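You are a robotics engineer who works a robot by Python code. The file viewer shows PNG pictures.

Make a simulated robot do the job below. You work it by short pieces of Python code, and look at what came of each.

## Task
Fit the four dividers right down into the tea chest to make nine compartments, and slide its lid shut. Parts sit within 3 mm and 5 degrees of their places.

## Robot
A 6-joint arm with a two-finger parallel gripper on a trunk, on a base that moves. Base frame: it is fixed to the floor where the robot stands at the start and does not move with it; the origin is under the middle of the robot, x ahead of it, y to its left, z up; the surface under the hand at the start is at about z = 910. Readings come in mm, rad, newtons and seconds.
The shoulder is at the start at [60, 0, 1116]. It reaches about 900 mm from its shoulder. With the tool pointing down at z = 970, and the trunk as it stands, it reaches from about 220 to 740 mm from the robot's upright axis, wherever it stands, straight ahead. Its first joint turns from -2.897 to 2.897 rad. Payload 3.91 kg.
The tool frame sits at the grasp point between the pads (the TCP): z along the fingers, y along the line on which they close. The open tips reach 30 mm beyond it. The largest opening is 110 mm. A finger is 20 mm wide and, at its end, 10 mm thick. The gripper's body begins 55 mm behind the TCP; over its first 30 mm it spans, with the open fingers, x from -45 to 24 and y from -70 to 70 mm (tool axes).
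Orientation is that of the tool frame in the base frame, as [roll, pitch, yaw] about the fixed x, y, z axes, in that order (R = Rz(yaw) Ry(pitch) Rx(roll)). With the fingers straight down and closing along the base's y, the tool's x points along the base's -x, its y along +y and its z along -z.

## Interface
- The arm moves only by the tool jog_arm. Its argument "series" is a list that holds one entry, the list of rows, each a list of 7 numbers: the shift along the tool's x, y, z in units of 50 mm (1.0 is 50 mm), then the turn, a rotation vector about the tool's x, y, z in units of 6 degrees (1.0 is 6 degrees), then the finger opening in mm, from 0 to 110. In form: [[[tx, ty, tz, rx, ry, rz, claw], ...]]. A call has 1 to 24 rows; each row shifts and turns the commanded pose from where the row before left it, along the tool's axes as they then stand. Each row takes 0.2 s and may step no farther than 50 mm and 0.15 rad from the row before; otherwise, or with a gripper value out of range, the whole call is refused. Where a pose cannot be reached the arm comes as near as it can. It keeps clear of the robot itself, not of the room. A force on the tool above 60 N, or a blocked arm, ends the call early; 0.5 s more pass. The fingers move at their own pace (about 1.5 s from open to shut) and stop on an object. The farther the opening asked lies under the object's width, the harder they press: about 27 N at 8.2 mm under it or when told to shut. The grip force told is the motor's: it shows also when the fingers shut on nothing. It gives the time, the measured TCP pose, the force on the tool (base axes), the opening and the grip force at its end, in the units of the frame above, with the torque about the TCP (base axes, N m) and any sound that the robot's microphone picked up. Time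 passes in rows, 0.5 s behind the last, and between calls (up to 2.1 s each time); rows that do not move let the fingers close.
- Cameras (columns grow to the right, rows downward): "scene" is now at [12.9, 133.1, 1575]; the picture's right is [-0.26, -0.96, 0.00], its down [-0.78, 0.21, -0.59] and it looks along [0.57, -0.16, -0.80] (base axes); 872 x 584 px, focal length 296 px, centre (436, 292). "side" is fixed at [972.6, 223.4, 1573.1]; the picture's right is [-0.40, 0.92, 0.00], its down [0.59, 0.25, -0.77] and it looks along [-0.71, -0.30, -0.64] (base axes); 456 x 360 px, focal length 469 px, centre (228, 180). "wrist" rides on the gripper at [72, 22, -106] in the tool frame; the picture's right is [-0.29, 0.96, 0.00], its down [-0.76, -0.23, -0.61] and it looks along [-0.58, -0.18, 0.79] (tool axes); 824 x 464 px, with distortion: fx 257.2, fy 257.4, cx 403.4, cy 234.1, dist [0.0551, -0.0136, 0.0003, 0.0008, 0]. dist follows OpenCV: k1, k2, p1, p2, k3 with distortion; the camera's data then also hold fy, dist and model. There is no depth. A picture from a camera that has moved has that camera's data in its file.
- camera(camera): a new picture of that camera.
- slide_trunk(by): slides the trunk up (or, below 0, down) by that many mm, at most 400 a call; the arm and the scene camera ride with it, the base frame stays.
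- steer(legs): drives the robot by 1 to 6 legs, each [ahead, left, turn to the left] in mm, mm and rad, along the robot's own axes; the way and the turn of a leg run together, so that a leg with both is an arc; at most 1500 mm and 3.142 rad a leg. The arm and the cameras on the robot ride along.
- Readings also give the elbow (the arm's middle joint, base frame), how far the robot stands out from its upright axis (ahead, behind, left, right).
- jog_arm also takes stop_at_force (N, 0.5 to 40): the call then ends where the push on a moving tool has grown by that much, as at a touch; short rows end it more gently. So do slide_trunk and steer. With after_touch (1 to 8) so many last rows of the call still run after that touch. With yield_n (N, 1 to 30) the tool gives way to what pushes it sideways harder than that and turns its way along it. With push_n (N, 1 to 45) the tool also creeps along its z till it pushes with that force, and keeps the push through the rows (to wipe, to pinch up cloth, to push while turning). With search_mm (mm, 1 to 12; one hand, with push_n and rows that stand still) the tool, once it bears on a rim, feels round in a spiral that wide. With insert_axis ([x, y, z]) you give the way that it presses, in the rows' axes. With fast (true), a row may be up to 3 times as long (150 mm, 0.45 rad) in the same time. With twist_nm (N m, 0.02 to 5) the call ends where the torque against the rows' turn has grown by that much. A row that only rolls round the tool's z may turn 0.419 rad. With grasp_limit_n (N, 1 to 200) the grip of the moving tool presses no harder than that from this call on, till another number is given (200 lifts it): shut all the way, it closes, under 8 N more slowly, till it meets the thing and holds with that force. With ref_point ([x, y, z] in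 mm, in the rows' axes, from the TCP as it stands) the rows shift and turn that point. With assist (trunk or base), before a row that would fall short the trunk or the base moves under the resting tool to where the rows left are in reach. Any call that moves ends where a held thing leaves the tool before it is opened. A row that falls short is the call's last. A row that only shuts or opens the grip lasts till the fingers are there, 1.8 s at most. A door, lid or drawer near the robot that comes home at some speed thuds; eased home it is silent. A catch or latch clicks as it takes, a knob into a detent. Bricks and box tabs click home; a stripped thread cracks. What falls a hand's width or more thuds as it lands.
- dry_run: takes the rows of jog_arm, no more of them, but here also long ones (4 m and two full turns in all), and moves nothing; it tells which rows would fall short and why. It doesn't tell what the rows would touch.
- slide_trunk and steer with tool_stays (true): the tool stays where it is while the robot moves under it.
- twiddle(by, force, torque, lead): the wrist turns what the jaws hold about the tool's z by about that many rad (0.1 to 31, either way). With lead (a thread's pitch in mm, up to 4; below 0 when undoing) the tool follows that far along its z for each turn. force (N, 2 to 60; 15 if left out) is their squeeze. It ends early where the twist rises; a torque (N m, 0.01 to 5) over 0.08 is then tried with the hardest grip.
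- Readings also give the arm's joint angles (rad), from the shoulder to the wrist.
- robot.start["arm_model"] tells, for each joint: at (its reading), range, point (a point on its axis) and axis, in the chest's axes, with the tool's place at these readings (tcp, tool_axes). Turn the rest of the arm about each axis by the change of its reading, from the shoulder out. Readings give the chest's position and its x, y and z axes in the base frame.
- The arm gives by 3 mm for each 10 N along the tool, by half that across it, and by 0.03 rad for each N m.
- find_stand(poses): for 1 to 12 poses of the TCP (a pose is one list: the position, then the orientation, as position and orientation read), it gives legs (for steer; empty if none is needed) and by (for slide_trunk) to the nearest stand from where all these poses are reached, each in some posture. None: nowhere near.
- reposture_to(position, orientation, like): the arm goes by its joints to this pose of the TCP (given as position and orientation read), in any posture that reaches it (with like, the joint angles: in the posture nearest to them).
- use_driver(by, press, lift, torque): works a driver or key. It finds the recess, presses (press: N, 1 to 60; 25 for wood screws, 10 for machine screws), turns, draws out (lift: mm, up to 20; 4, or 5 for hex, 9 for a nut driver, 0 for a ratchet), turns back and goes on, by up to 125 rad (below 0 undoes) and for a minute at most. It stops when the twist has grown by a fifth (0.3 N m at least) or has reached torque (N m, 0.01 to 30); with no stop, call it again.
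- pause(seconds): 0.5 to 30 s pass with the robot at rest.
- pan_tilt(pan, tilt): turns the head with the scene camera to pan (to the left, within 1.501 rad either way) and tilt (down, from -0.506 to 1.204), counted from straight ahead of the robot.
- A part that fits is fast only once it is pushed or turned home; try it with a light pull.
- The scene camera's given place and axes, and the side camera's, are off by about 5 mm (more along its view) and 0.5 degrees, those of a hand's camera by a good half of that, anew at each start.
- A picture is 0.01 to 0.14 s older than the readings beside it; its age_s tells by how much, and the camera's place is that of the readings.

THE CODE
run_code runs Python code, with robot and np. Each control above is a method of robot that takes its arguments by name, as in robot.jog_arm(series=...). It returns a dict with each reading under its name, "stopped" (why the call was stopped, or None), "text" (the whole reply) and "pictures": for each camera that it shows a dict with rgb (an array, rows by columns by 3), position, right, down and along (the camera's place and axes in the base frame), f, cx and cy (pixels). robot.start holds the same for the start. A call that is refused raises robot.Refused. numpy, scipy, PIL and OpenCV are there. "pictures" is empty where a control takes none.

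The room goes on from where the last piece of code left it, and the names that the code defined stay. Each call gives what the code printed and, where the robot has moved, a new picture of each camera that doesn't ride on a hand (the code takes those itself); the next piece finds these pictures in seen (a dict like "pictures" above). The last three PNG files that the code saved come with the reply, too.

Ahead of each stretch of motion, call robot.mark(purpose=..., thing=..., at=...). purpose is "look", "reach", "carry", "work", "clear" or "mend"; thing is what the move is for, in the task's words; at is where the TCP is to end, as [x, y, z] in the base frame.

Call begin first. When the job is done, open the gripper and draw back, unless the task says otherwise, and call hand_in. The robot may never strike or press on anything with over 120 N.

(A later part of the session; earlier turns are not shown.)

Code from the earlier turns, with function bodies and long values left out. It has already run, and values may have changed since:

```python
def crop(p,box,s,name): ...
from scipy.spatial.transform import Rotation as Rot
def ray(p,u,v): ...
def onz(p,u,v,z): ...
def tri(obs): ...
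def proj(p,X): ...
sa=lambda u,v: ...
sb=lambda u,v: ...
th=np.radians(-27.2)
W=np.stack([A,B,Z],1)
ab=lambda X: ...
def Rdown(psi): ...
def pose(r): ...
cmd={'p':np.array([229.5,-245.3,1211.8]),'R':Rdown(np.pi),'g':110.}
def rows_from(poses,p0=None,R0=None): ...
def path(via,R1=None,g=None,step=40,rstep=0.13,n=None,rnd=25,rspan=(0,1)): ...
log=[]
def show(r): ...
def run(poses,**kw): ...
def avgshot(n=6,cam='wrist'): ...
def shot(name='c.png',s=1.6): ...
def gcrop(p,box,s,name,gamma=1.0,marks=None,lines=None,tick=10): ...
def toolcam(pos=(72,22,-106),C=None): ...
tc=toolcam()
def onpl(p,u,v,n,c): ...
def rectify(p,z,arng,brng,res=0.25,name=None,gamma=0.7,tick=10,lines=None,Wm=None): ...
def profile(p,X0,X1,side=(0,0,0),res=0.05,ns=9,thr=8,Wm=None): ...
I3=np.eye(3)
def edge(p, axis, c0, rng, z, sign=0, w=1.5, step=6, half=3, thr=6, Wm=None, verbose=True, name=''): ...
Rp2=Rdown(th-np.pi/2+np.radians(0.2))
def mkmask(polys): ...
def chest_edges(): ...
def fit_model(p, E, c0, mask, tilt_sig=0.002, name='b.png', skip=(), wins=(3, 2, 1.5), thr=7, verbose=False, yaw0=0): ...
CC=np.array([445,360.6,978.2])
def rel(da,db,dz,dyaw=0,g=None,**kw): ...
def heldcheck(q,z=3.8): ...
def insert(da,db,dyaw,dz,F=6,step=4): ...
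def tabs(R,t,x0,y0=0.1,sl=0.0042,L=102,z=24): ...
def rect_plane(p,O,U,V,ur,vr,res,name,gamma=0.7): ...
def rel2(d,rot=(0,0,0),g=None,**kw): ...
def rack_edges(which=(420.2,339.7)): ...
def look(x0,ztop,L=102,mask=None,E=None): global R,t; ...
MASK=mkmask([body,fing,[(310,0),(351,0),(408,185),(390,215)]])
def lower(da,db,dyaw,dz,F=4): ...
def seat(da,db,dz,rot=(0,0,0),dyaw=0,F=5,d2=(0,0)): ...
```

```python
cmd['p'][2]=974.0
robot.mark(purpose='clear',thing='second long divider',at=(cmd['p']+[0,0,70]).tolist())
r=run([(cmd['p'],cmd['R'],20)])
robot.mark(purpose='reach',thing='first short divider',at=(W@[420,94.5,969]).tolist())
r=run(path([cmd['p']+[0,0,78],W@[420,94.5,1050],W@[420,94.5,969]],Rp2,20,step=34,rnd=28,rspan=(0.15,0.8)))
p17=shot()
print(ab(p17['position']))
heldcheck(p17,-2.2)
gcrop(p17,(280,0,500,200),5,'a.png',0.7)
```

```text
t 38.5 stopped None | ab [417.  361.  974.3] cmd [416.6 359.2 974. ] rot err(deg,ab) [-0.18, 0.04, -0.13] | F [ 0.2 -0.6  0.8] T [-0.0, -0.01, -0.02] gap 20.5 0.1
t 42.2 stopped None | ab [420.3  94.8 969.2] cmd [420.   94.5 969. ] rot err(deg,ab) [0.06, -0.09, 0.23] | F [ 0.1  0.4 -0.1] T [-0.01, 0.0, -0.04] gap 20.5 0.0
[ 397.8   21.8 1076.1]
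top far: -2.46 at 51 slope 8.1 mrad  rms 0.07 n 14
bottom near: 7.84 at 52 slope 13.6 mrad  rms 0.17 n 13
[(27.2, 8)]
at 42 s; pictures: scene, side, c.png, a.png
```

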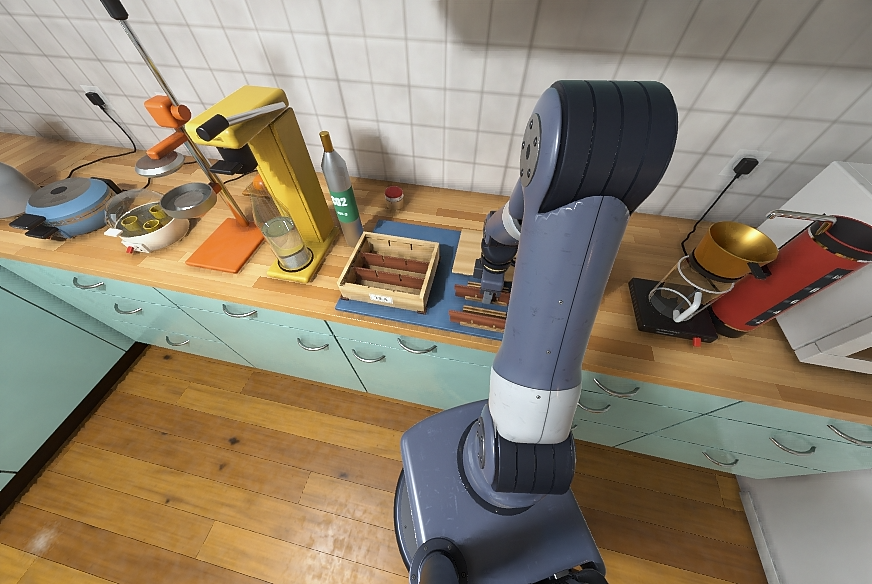

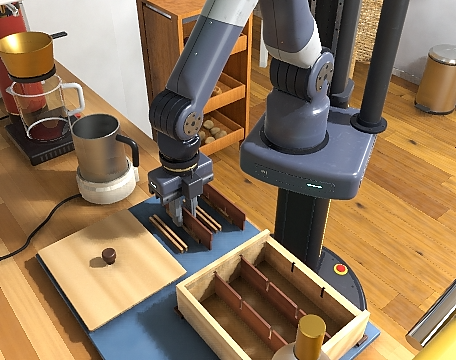

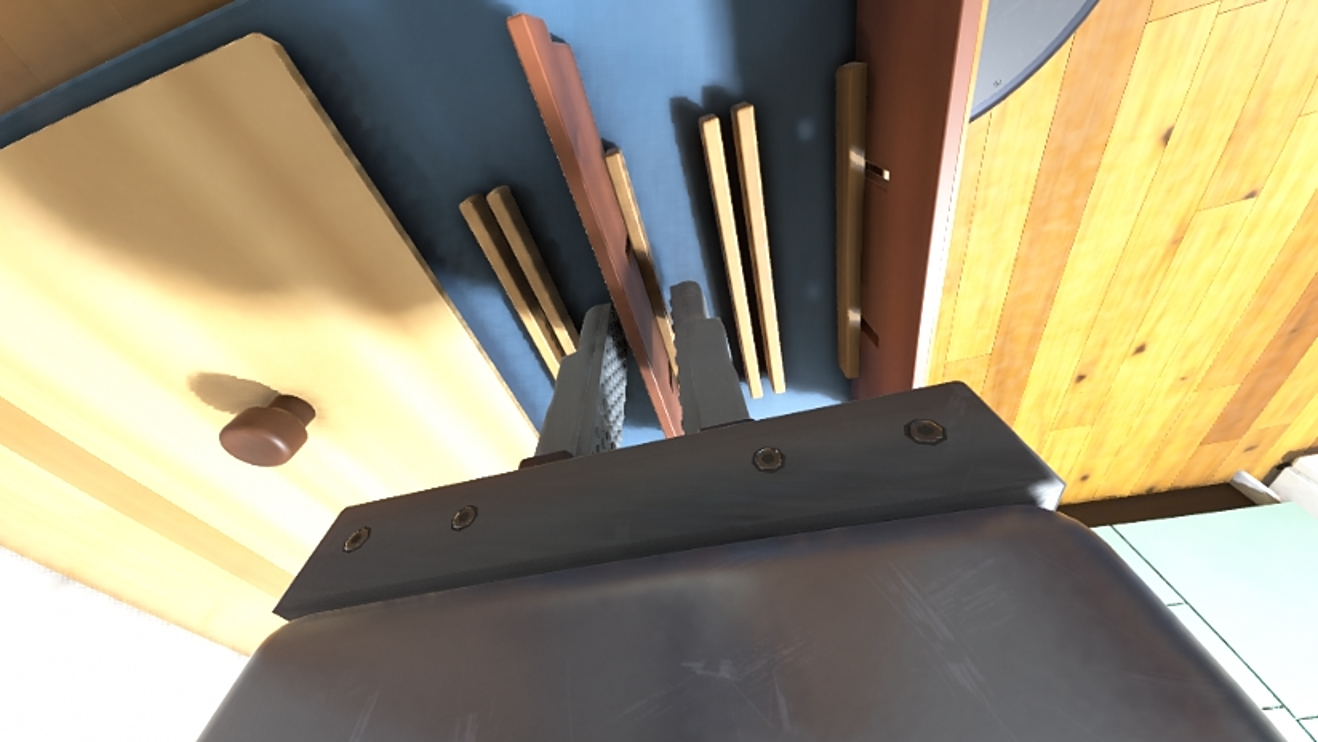

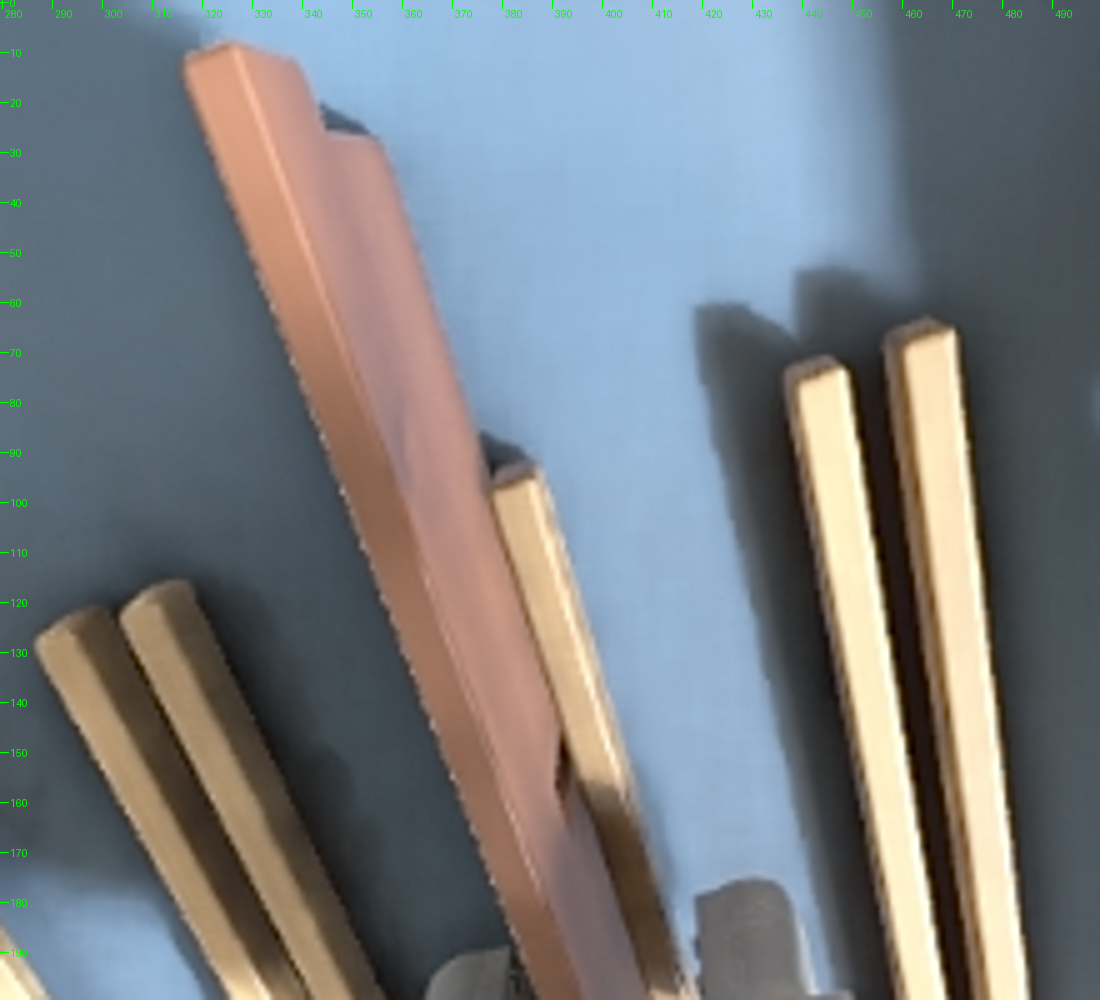

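```python
q=cmd['p']+W@[0.5,0,0];Rg=Rdown(th+np.radians(-89.9))
r=run([(q,Rg,0),(q,Rg,0)])
p18=shot()
def heldend(q,z):
    t=dict(tc);t['f32']=q['f32'];t['rgb']=q['rgb']
    print('end top',profile(t,[76,0,z],[88,0,z],(0,1,0),thr=8,Wm=I3))
    print('tab end',profile(t,[76,2.2,z+12],[88,2.2,z+12],(0,0,3),thr=8,Wm=I3))
    print('body end',profile(t,[72,2.2,z+38],[86,2.2,z+38],(0,0,5),thr=8,Wm=I3))
heldcheck(p18,-2.2);heldend(p18,-2.2)
if 2.5<r['finger_gap']<4.5:
    robot.mark(purpose='carry',thing='first short divider',at=(W@[441.3,393.2,974]).tolist())
    Rs2=Rdown(th+np.radians(180.3))
    r=run(path([cmd['p']+[0,0,105],W@[441.3,393.2,1074],W@[441.3,393.2,1041]],Rs2,0,step=32,rnd=25,rspan=(0.2,0.92)))
    p19=shot();R,t=fit_model(p19,chest_edges(),CC,MASK,tilt_sig=0.004,wins=(6,4,2,1.5),verbose=True)
    heldcheck(p19,-2.2);heldend(p19,-2.2)
```

```text
t 42.7 stopped None | ab [420.   94.2 971.1] cmd [420.5  94.5 969. ] rot err(deg,ab) [-0.06, -0.09, 0.33] | F [-0.3 -1.   1.6] T [-0.0, 0.01, 0.01] gap 3.7 14.9
top far: -1.37 at 51 slope 10.0 mrad  rms 0.06 n 14
bottom near: 8.32 at 52 slope 17.0 mrad  rms 0.19 n 13
[]
end top [(84.3, -63), (86.1, -140)]
tab end [(84.5, 60), (86.3, -202)]
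body end [(80.35, -52), (81.3, 54)]
t 47.0 stopped None | ab [ 442.1  395.  1040.4] cmd [ 441.3  393.2 1041. ] rot err(deg,ab) [-0.09, 0.11, 0.05] | F [-0.9 -0.1  0.5] T [-0.01, 0.02, 0.02] gap 3.3 26.8
{'front in': (0.17, 52), 'back in': (-0.11, 16), 'left in': (0.03, 39), 'right in': (-0.2, 33), 'nfb-1-1-1': (-0.88, 6), 'nlr-1-1-1': (-0.6, 6), 'nfb-1-11': (-0.76, 6), 'nlr-1-11': (0.11, 3), 'nlr-11-1': (-0.77, 6), 'nlr-111': (0.22, 3), 'nlr1-1-1': (0.13, 5), 'nlr1-11': (0.23, 5), 'nlr11-1': (0.37, 6), 'nlr111': (-0.29, 4), 'right out': (0.16, 44), 'left out': (-0.04, 54)}
tool in model [-5.09, 36.04, 61.36] yaw -179.67 tool z [ 1.2 -0.9] rms 0.35 288 corr [-1.77, 2.79, -0.74] [ 0.2 -2.9 -1.8]
top far: -1.31 at 51 slope 0.4 mrad  rms 0.10 n 13
bottom near: 8.43 at 52 slope 4.5 mrad  rms 0.23 n 14
[]
end top [(84.65, -70), (86.05, -226)]
tab end [(84.2, 91), (86.25, -282)]
body end [(80.45, -134), (81.3, 181)]
at 47 s; pictures: scene, side, c.png, b.png
```

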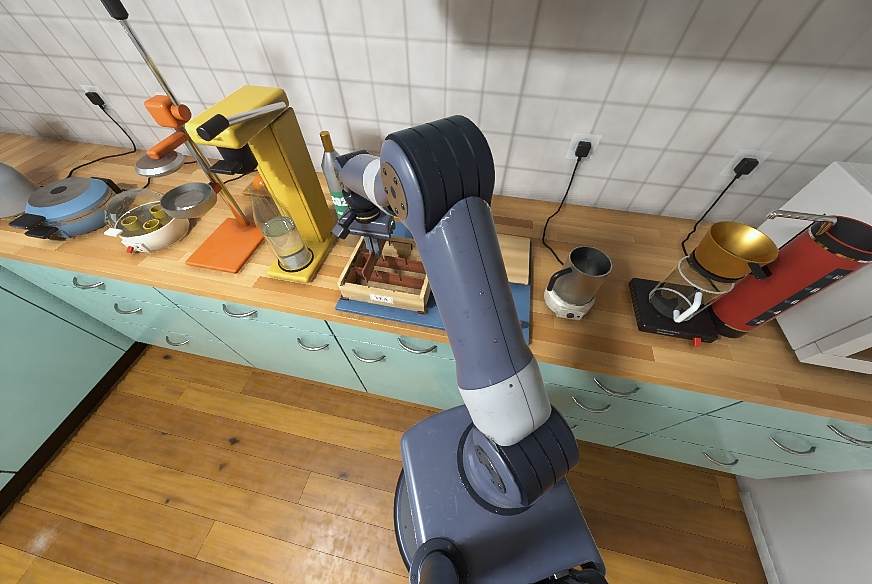

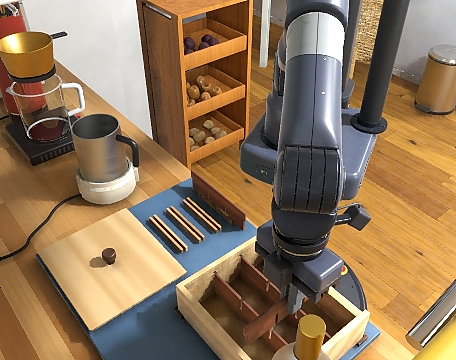

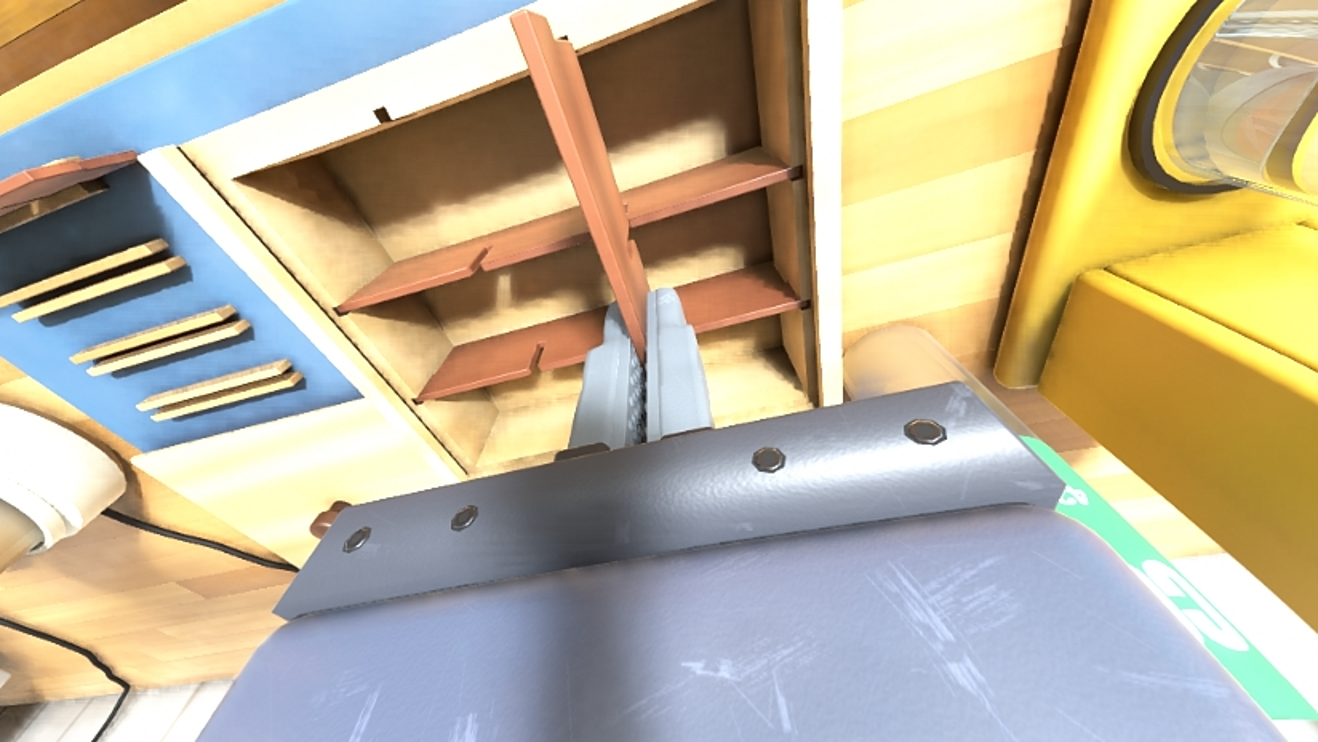

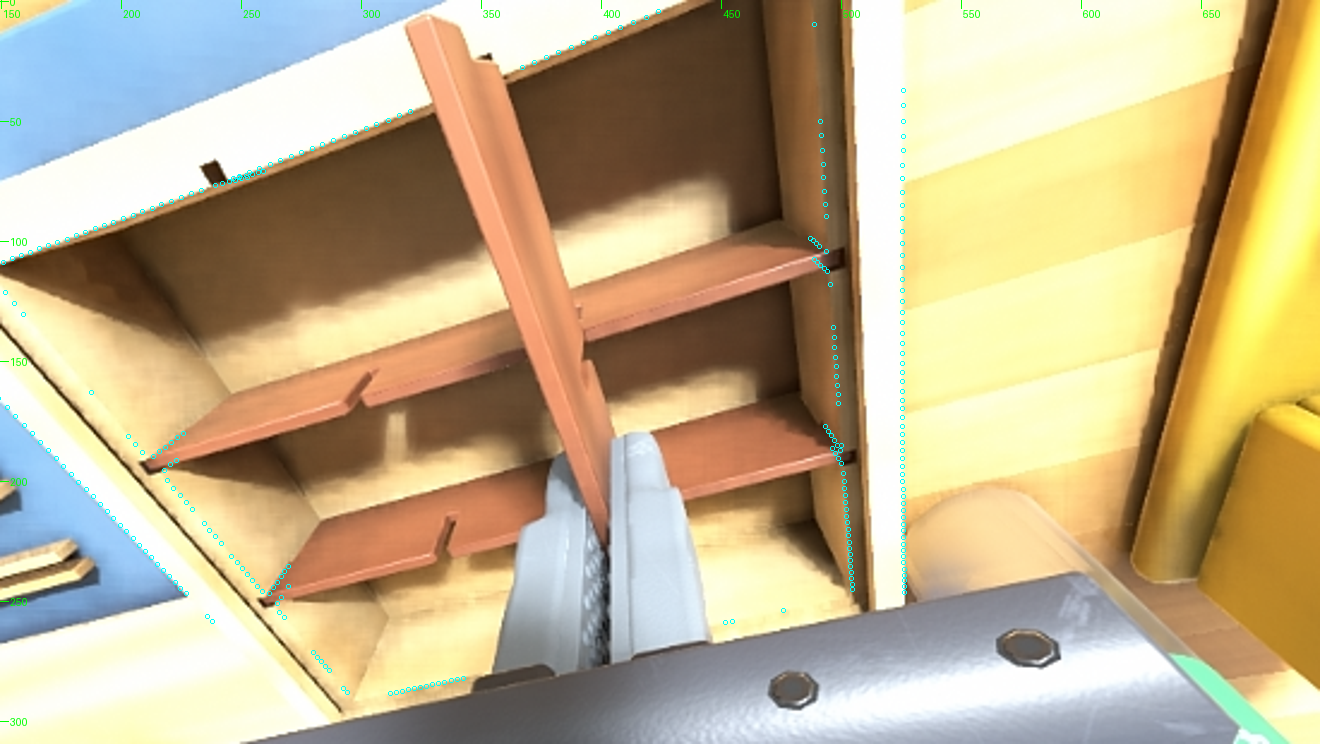

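```python
def camfit(q,R,t):
    c=dict(tc);c['f32']=q['f32'];c['rgb']=q['rgb'];c['position']=R@tc['position']+t
    for k in('right','down','along'):c[k]=R@tc[k]
    return c
def edges2():
    E=[e for e in chest_edges() if not e[0].startswith('n')]
    for c in(-1,1):
        for e in(-1,1):
            for k in range(3):E.append((f'ntop{c}{e}',(-87,33*c+2.2*e,0),(-85,33*c+2.2*e,0)))
    E+=[('left rim in',(-94,103,11.2),(85,103,11.2)),('front out',(-97,-100,0),(-97,100,0))]
    return E
R,t=fit_model(p19,edges2(),CC,MASK,tilt_sig=0.004,wins=(6,4,2,1.5),verbose=True)
c=camfit(p19,R,t)
rectify(c,-0.5,(-110,95),(-125,125),0.2,'a.png',1.0,Wm=I3,lines=[[(-100,b),(95,b)] for b in(-33,33)]+[[(a,-115),(a,-104)] for a in(-28,28)]+[[(a,115),(a,104)] for a in(-28,28)])
print('front notch',profile(c,[-86,-40,0],[-86,-26,0],(1,0,0),thr=20,Wm=I3),profile(c,[-87,28,0],[-87,42,0],(.4,0,0),thr=20,Wm=I3))
for a in(-28,28):
    print('slot',a,profile(c,[a-2,-40,-10],[a-2,-26,-10],(0,0,5),thr=8,Wm=I3),profile(c,[a,-40,-1],[a,-26,-1],(1,0,0),thr=8,Wm=I3))
    for b in(-80,-50,60,85):print(' edge',b,profile(c,[a-5,b,-1],[a+5,b,-1],(0,4,0),thr=8,Wm=I3))
tabs(R,t,-2.5,L=87,z=19)
gcrop(p19,(310,0,420,70),11,'c.png',1.3)
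```

```text
{'front in': (0.48, 52), 'back in': (-0.05, 16), 'left in': (-0.07, 39), 'right in': (-0.29, 32), 'right out': (0.13, 43), 'left out': (-0.11, 54), 'ntop-1-1': (-0.04, 9), 'ntop-11': (-0.0, 9), 'left rim in': (0.17, 58), 'front out': (-0.44, 46)}
tool in model [-4.97, 36.24, 61.21] yaw -179.64 tool z [ 0.7 -2.3] rms 0.33 358 corr [-1.65, 2.99, -0.9] [-1.2 -2.4 -1.3]
front notch [(-35.2, -197), (-30.8, 199)] [(31.8, 21), (34.15, -62), (35.2, 176)]
slot -28 [(-36.2, -28), (-31.4, 43)] [(-34.8, -31), (-29.65, 58)]
 edge -80 [(-30.9, 15), (-29.85, -14), (-26.85, -108)]
 edge -50 [(-31.0, 24), (-29.95, -34), (-26.85, -84)]
 edge 60 [(-30.2, -10), (-26.95, -91)]
 edge 85 [(-30.8, 64), (-29.85, -31), (-26.9, -110)]
slot 28 [(-36.0, -30), (-33.0, -25), (-31.05, 51)] [(-35.1, -30), (-29.75, 37)]
 edge -80 [(25.1, 24), (26.45, -11), (29.05, -40)]
 edge -50 [(24.9, 31), (26.2, -27), (29.1, -43)]
 edge 60 [(24.9, 18), (29.0, -48)]
 edge 85 [(25.0, 53), (26.25, -25), (29.05, -83)]
   tabs [[84.54, 36.49, 42.27], [-2.46, 36.31, 42.21], [-89.46, 36.13, 42.15]]
at 47 s; pictures: b.png, a.png, c.png
```

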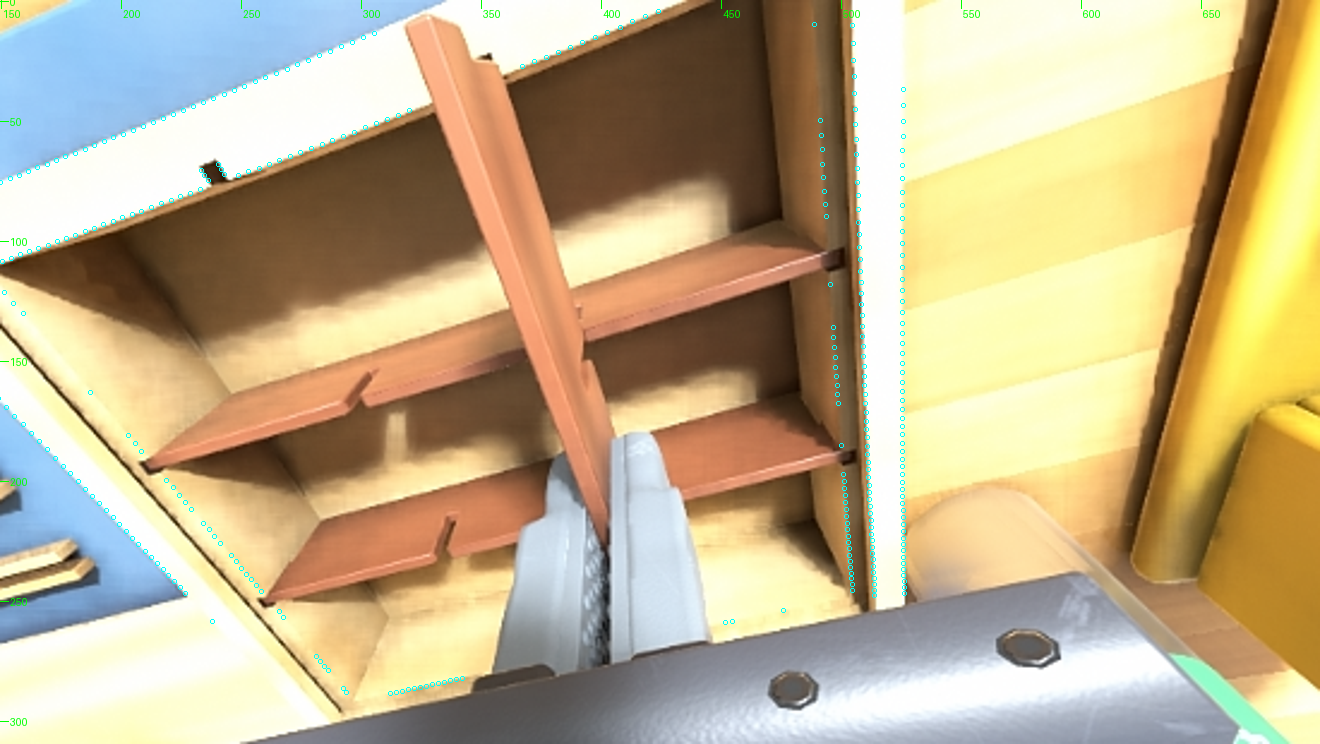

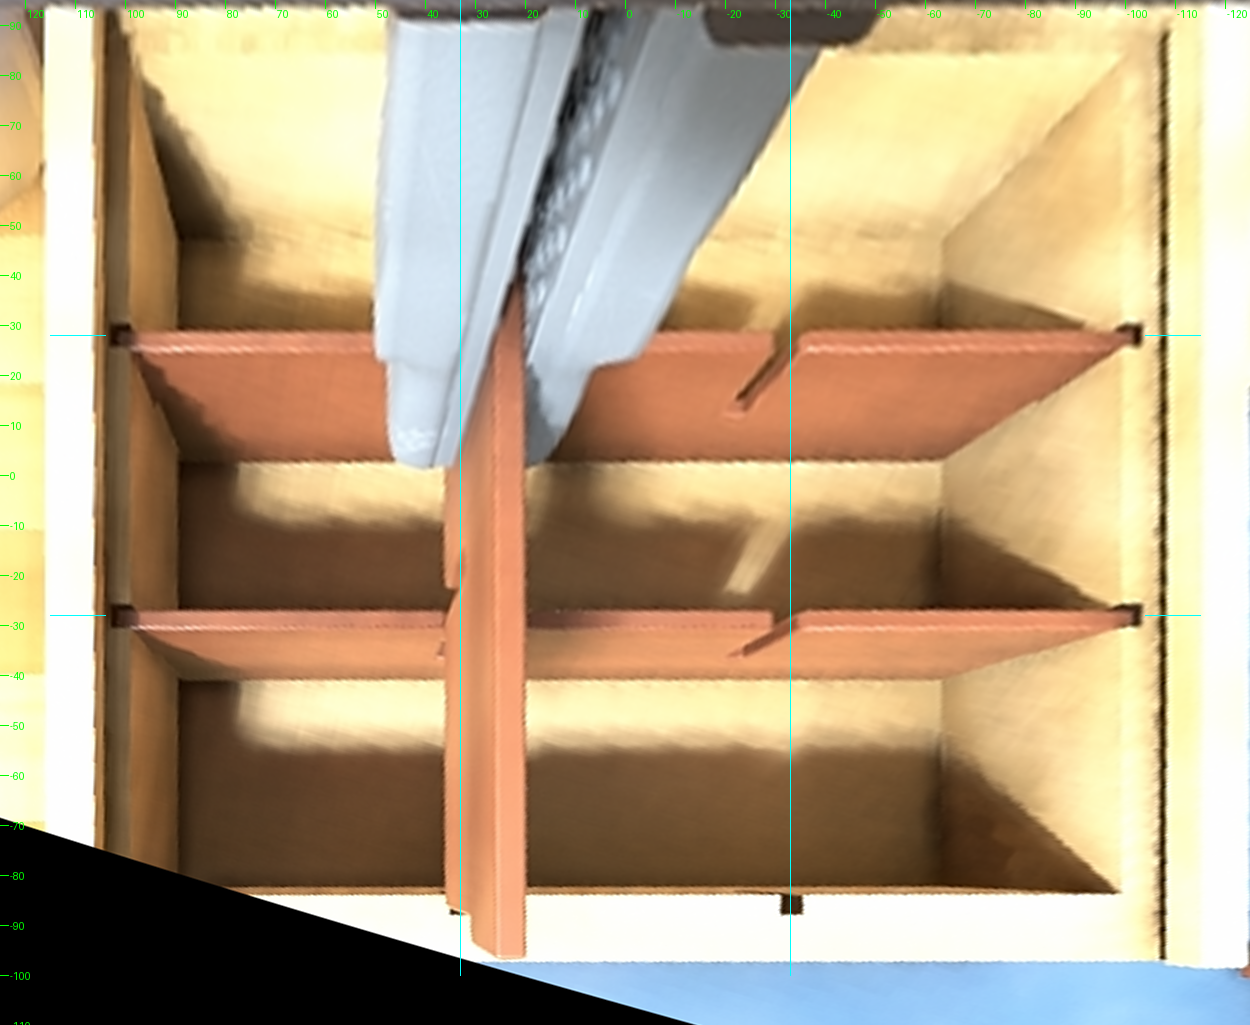

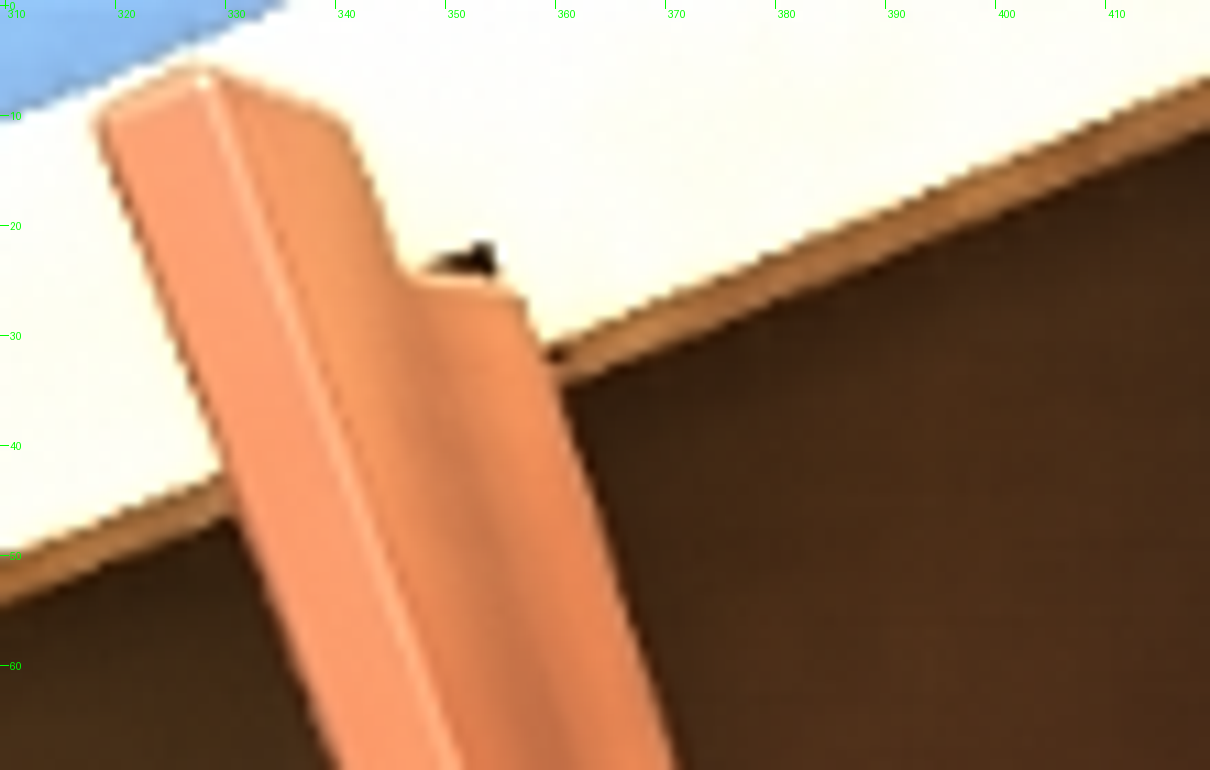

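```python
def look2(x0,ztop):
    global R,t
    q=shot();R,t=fit_model(q,edges2(),CC,MASK,tilt_sig=0.004,wins=(7,4,2,1.5))
    tabs(R,t,x0,z=ztop+20,L=87);tabs(R,t,x0,z=ztop+50,L=83);heldcheck(q,ztop);heldend(q,ztop);print(log[-1][0]['joint angles']);return q
CC=np.array([446.6,357.6,979.0])
r=run(path([cmd['p']+W@[2.3,-3.3,-4],cmd['p']+W@[2.3,-3.3,-10.5]],None,0,step=4,rnd=3),stop_at_force=4)
p20=look2(-2.5,-1)
```

```text
t 48.8 stopped None | ab [ 444.2  390.8 1030.6] cmd [ 443.6  389.9 1030.5] rot err(deg,ab) [-0.09, 0.11, 0.05] | F [ 0.3  1.3 -0.4] T [-0.0, -0.04, 0.02] gap 3.3 26.5
tool in model [-2.28, 32.19, 52.5] yaw -179.64 tool z [ 0.8 -2.1] rms 0.32 334 corr [-0.5, -0.5, -0.09] [-2.  -2.3 -1.2]
   tabs [[87.24, 32.45, 33.57], [0.24, 32.26, 33.5], [-86.76, 32.08, 33.43]]
   tabs [[83.26, 32.38, 3.56], [0.26, 32.2, 3.5], [-82.74, 32.02, 3.43]]
top far: -1.59 at 51 slope 0.8 mrad  rms 0.11 n 13
bottom near: 8.38 at 50 slope 4.3 mrad  rms 0.08 n 13
[]
end top [(84.5, 74), (86.15, -282)]
tab end [(84.2, 93), (86.4, -304)]
body end [(80.55, -114), (84.25, 173)]
[-0.272, 0.782, 0.0, 1.19, 0.002, 1.171, 0.74]
at 49 s; pictures: scene, side, c.png, b.png
```

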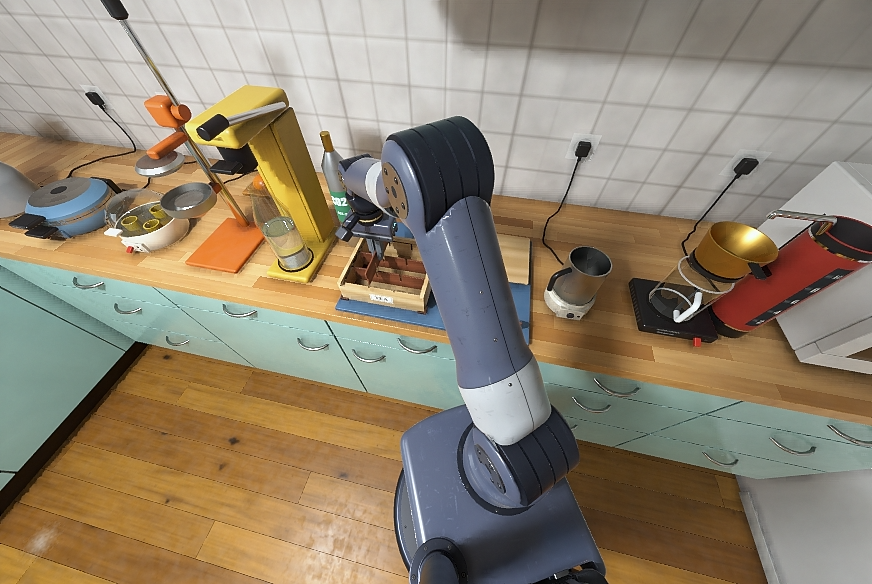

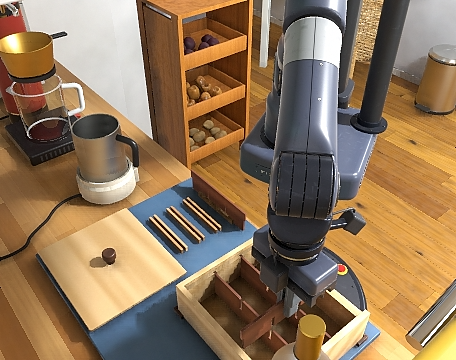

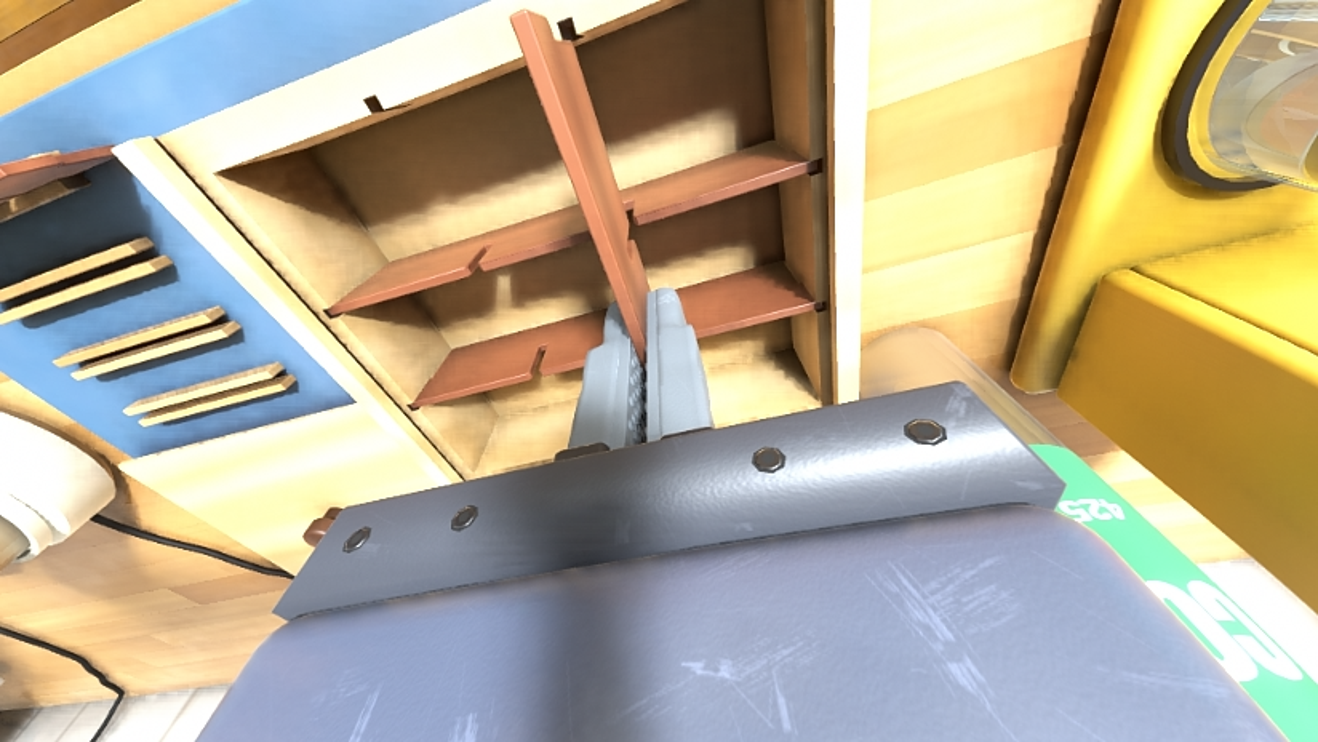

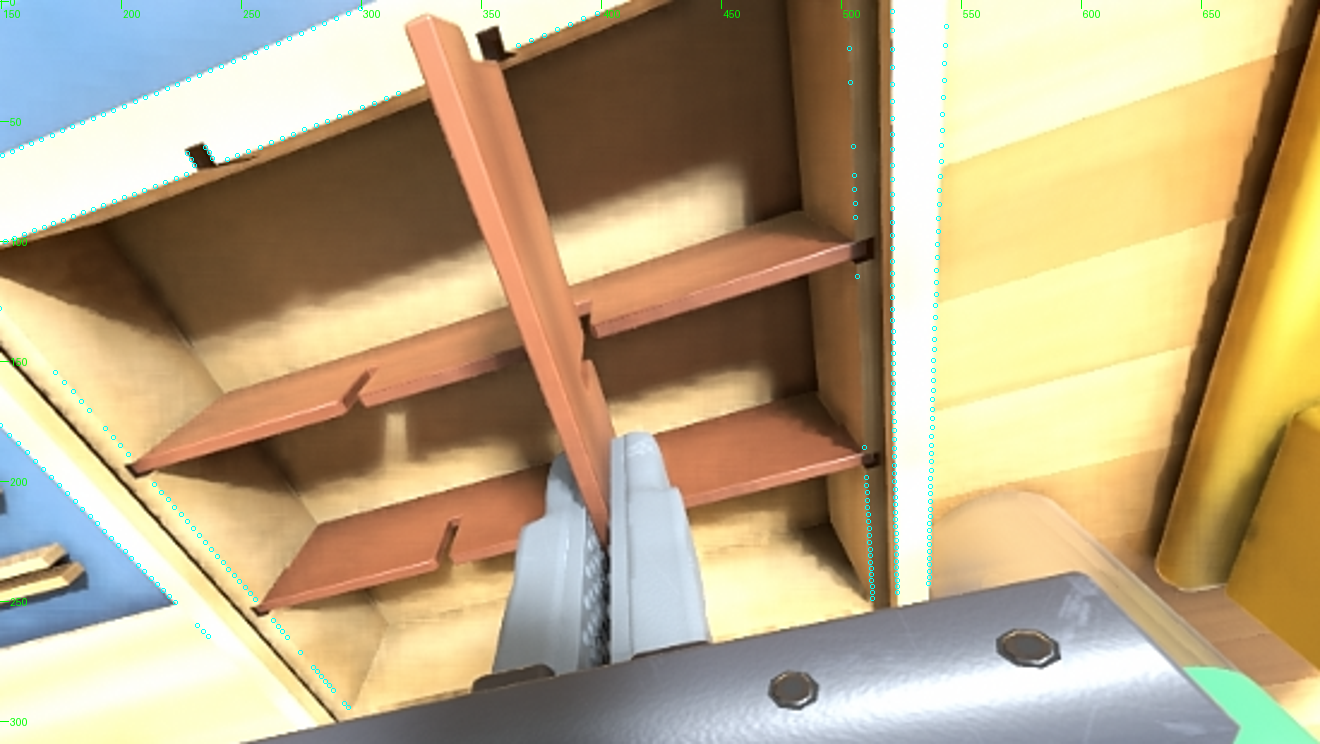

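```python
r=lower(-0.1,0.55,0,-31)
p21=look2(-2.5,-1)
```

```text
t 50.9 stopped None | ab [444.8 392.  999.8] cmd [443.5 390.4 999.5] rot err(deg,ab) [-0.09, 0.11, 0.05] | F [-0.1 -0.4 -0.4] T [0.0, 0.01, 0.0] gap 3.3 26.9
tool in model [-2.82, 32.42, 20.98] yaw -179.61 tool z [ 0.5 -2.1] rms 0.36 273 corr [0.13, -0.15, -0.4] [-2.6 -0.7  0.3]
   tabs [[86.69, 32.73, 2.03], [-0.31, 32.5, 1.99], [-87.31, 32.27, 1.94]]
   tabs [[82.71, 32.66, -27.97], [-0.29, 32.43, -28.01], [-83.29, 32.21, -28.06]]
top far: -1.63 at 48 slope 3.2 mrad  rms 0.03 n 13
bottom near: 8.39 at 53 slope 8.0 mrad  rms 0.16 n 13
[]
end top [(84.5, 68), (86.15, -275)]
tab end [(84.2, 96), (86.4, -296)]
body end [(72.45, -9), (80.8, -64), (82.1, 189)]
[-0.274, 0.826, 0.0, 1.216, 0.002, 1.1, 0.742]
at 51 s; pictures: scene, side, c.png, b.png
```

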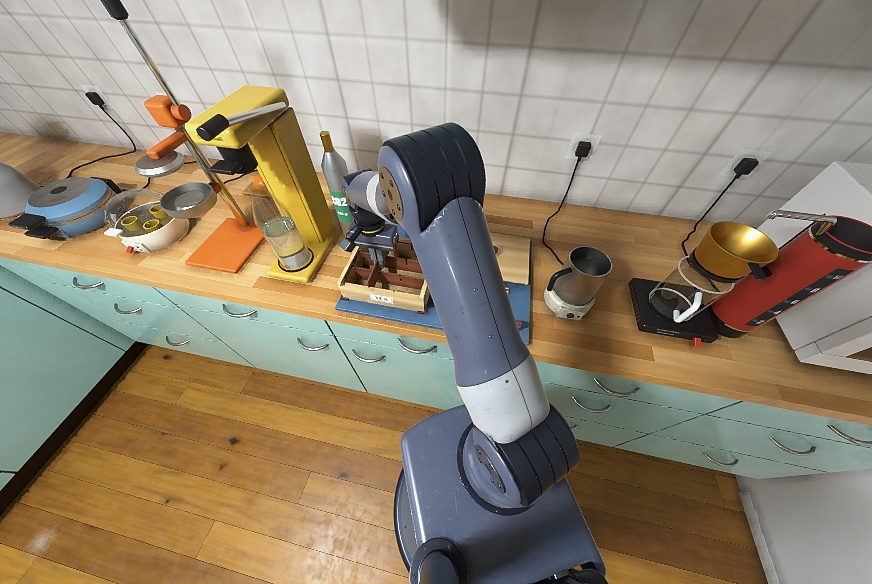

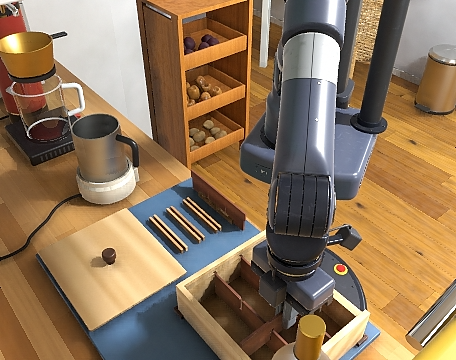

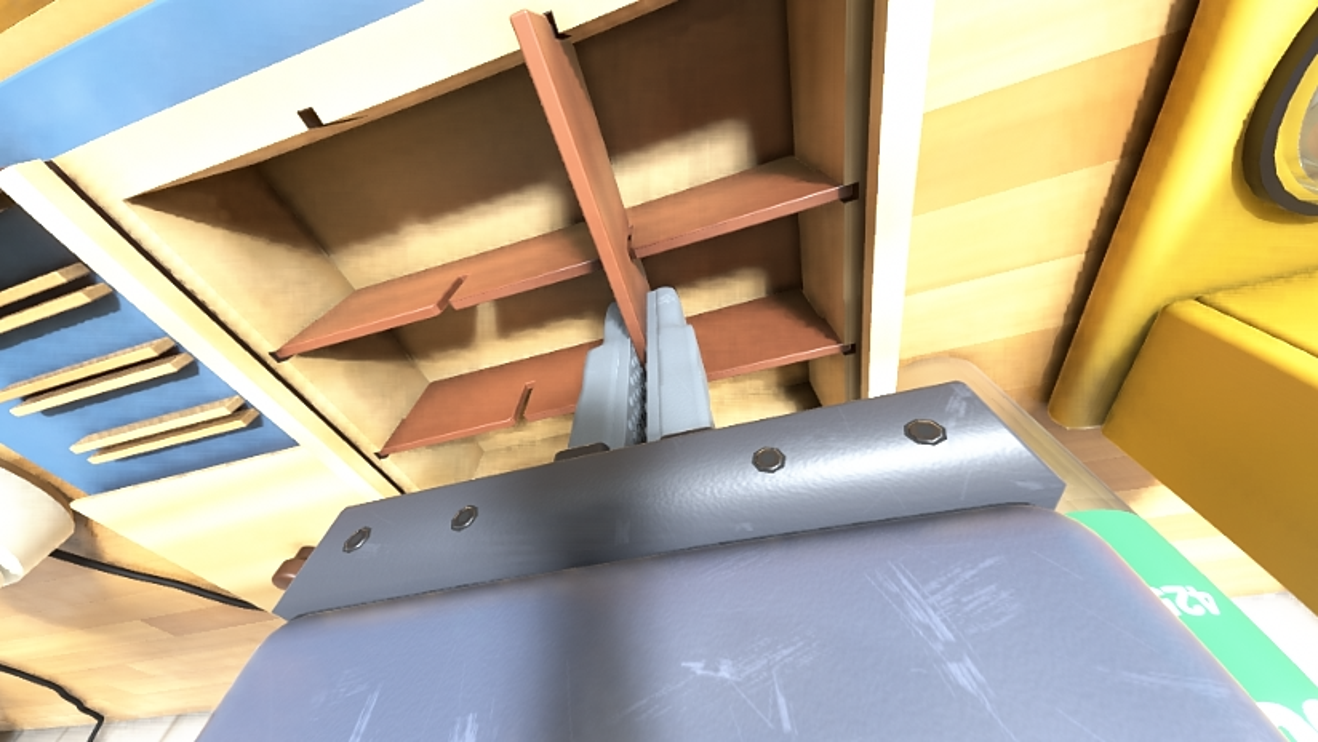

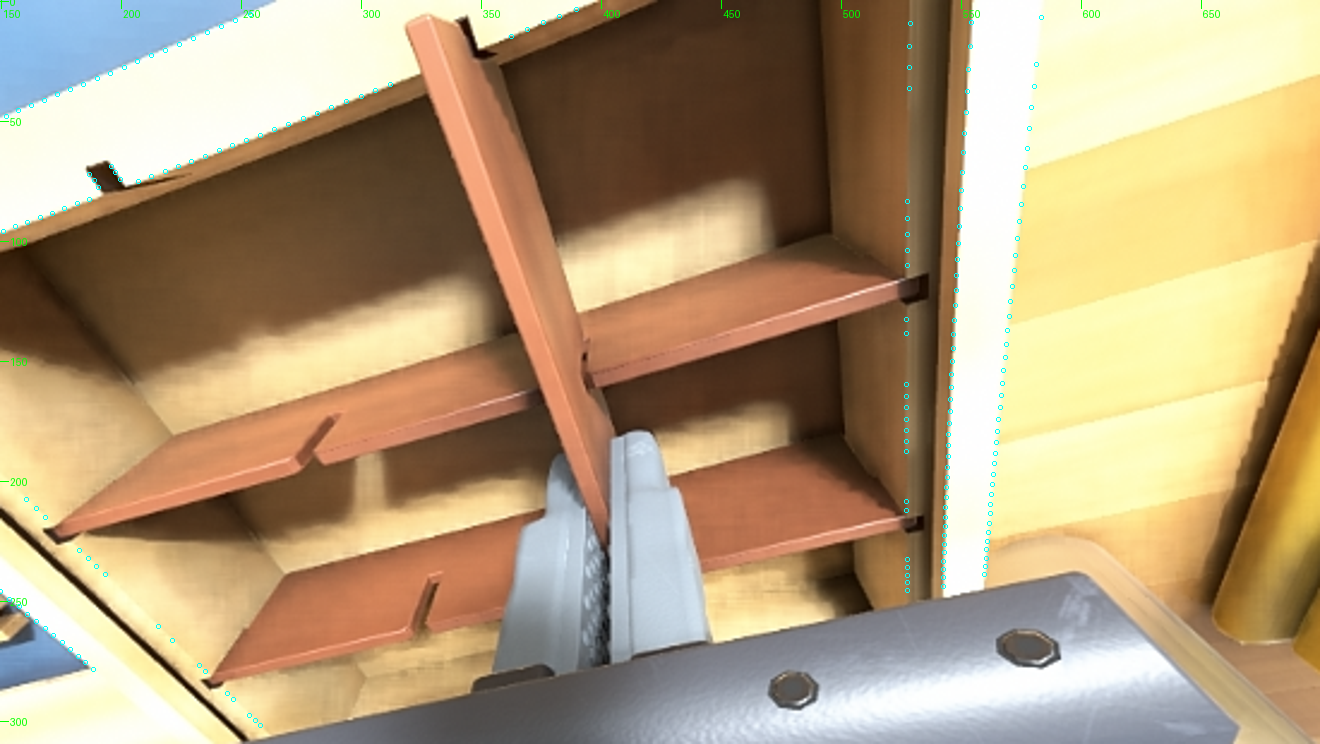

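```python
r=seat(0.15,0.5,-23.6)
p22=look2(-2.5,-1)
```

```text
t 52.5 stopped stopped in row 5: the force on the tool changed by as much as was asked; the commanded pose now lies on the row's line, as far along as the tool got | ab [443.4 391.8 998.3] cmd [443.7 390.9 971.4] rot err(deg,ab) [-0.09, -0.12, -0.06] | F [-0.7 -0.  -0.2] T [0.0, 0.01, 0.01] gap 3.3 27.8
row z 992.0666666666667
tool in model [-2.71, 33.21, 19.01] yaw -179.65 tool z [ 3.9 -2.7] rms 0.36 270 corr [-1.32, -2.06, -0.85] [-1.1  0.5 -0.5]
   tabs [[86.87, 33.43, 0.35], [-0.13, 33.27, 0.02], [-87.13, 33.11, -0.32]]
   tabs [[82.98, 33.34, -29.66], [-0.02, 33.19, -29.98], [-83.02, 33.03, -30.31]]
top far: -1.61 at 48 slope 3.5 mrad  rms 0.03 n 13
bottom near: 8.46 at 55 slope 3.9 mrad  rms 0.03 n 12
[]
end top [(84.5, 69), (86.15, -273)]
tab end [(84.05, 55), (84.85, 61), (86.4, -293)]
body end [(80.1, 13), (80.95, -35), (82.65, 153)]
[-0.276, 0.829, 0.0, 1.218, -0.002, 1.094, 0.747]
at 52 s; pictures: scene, side, c.png, b.png
```

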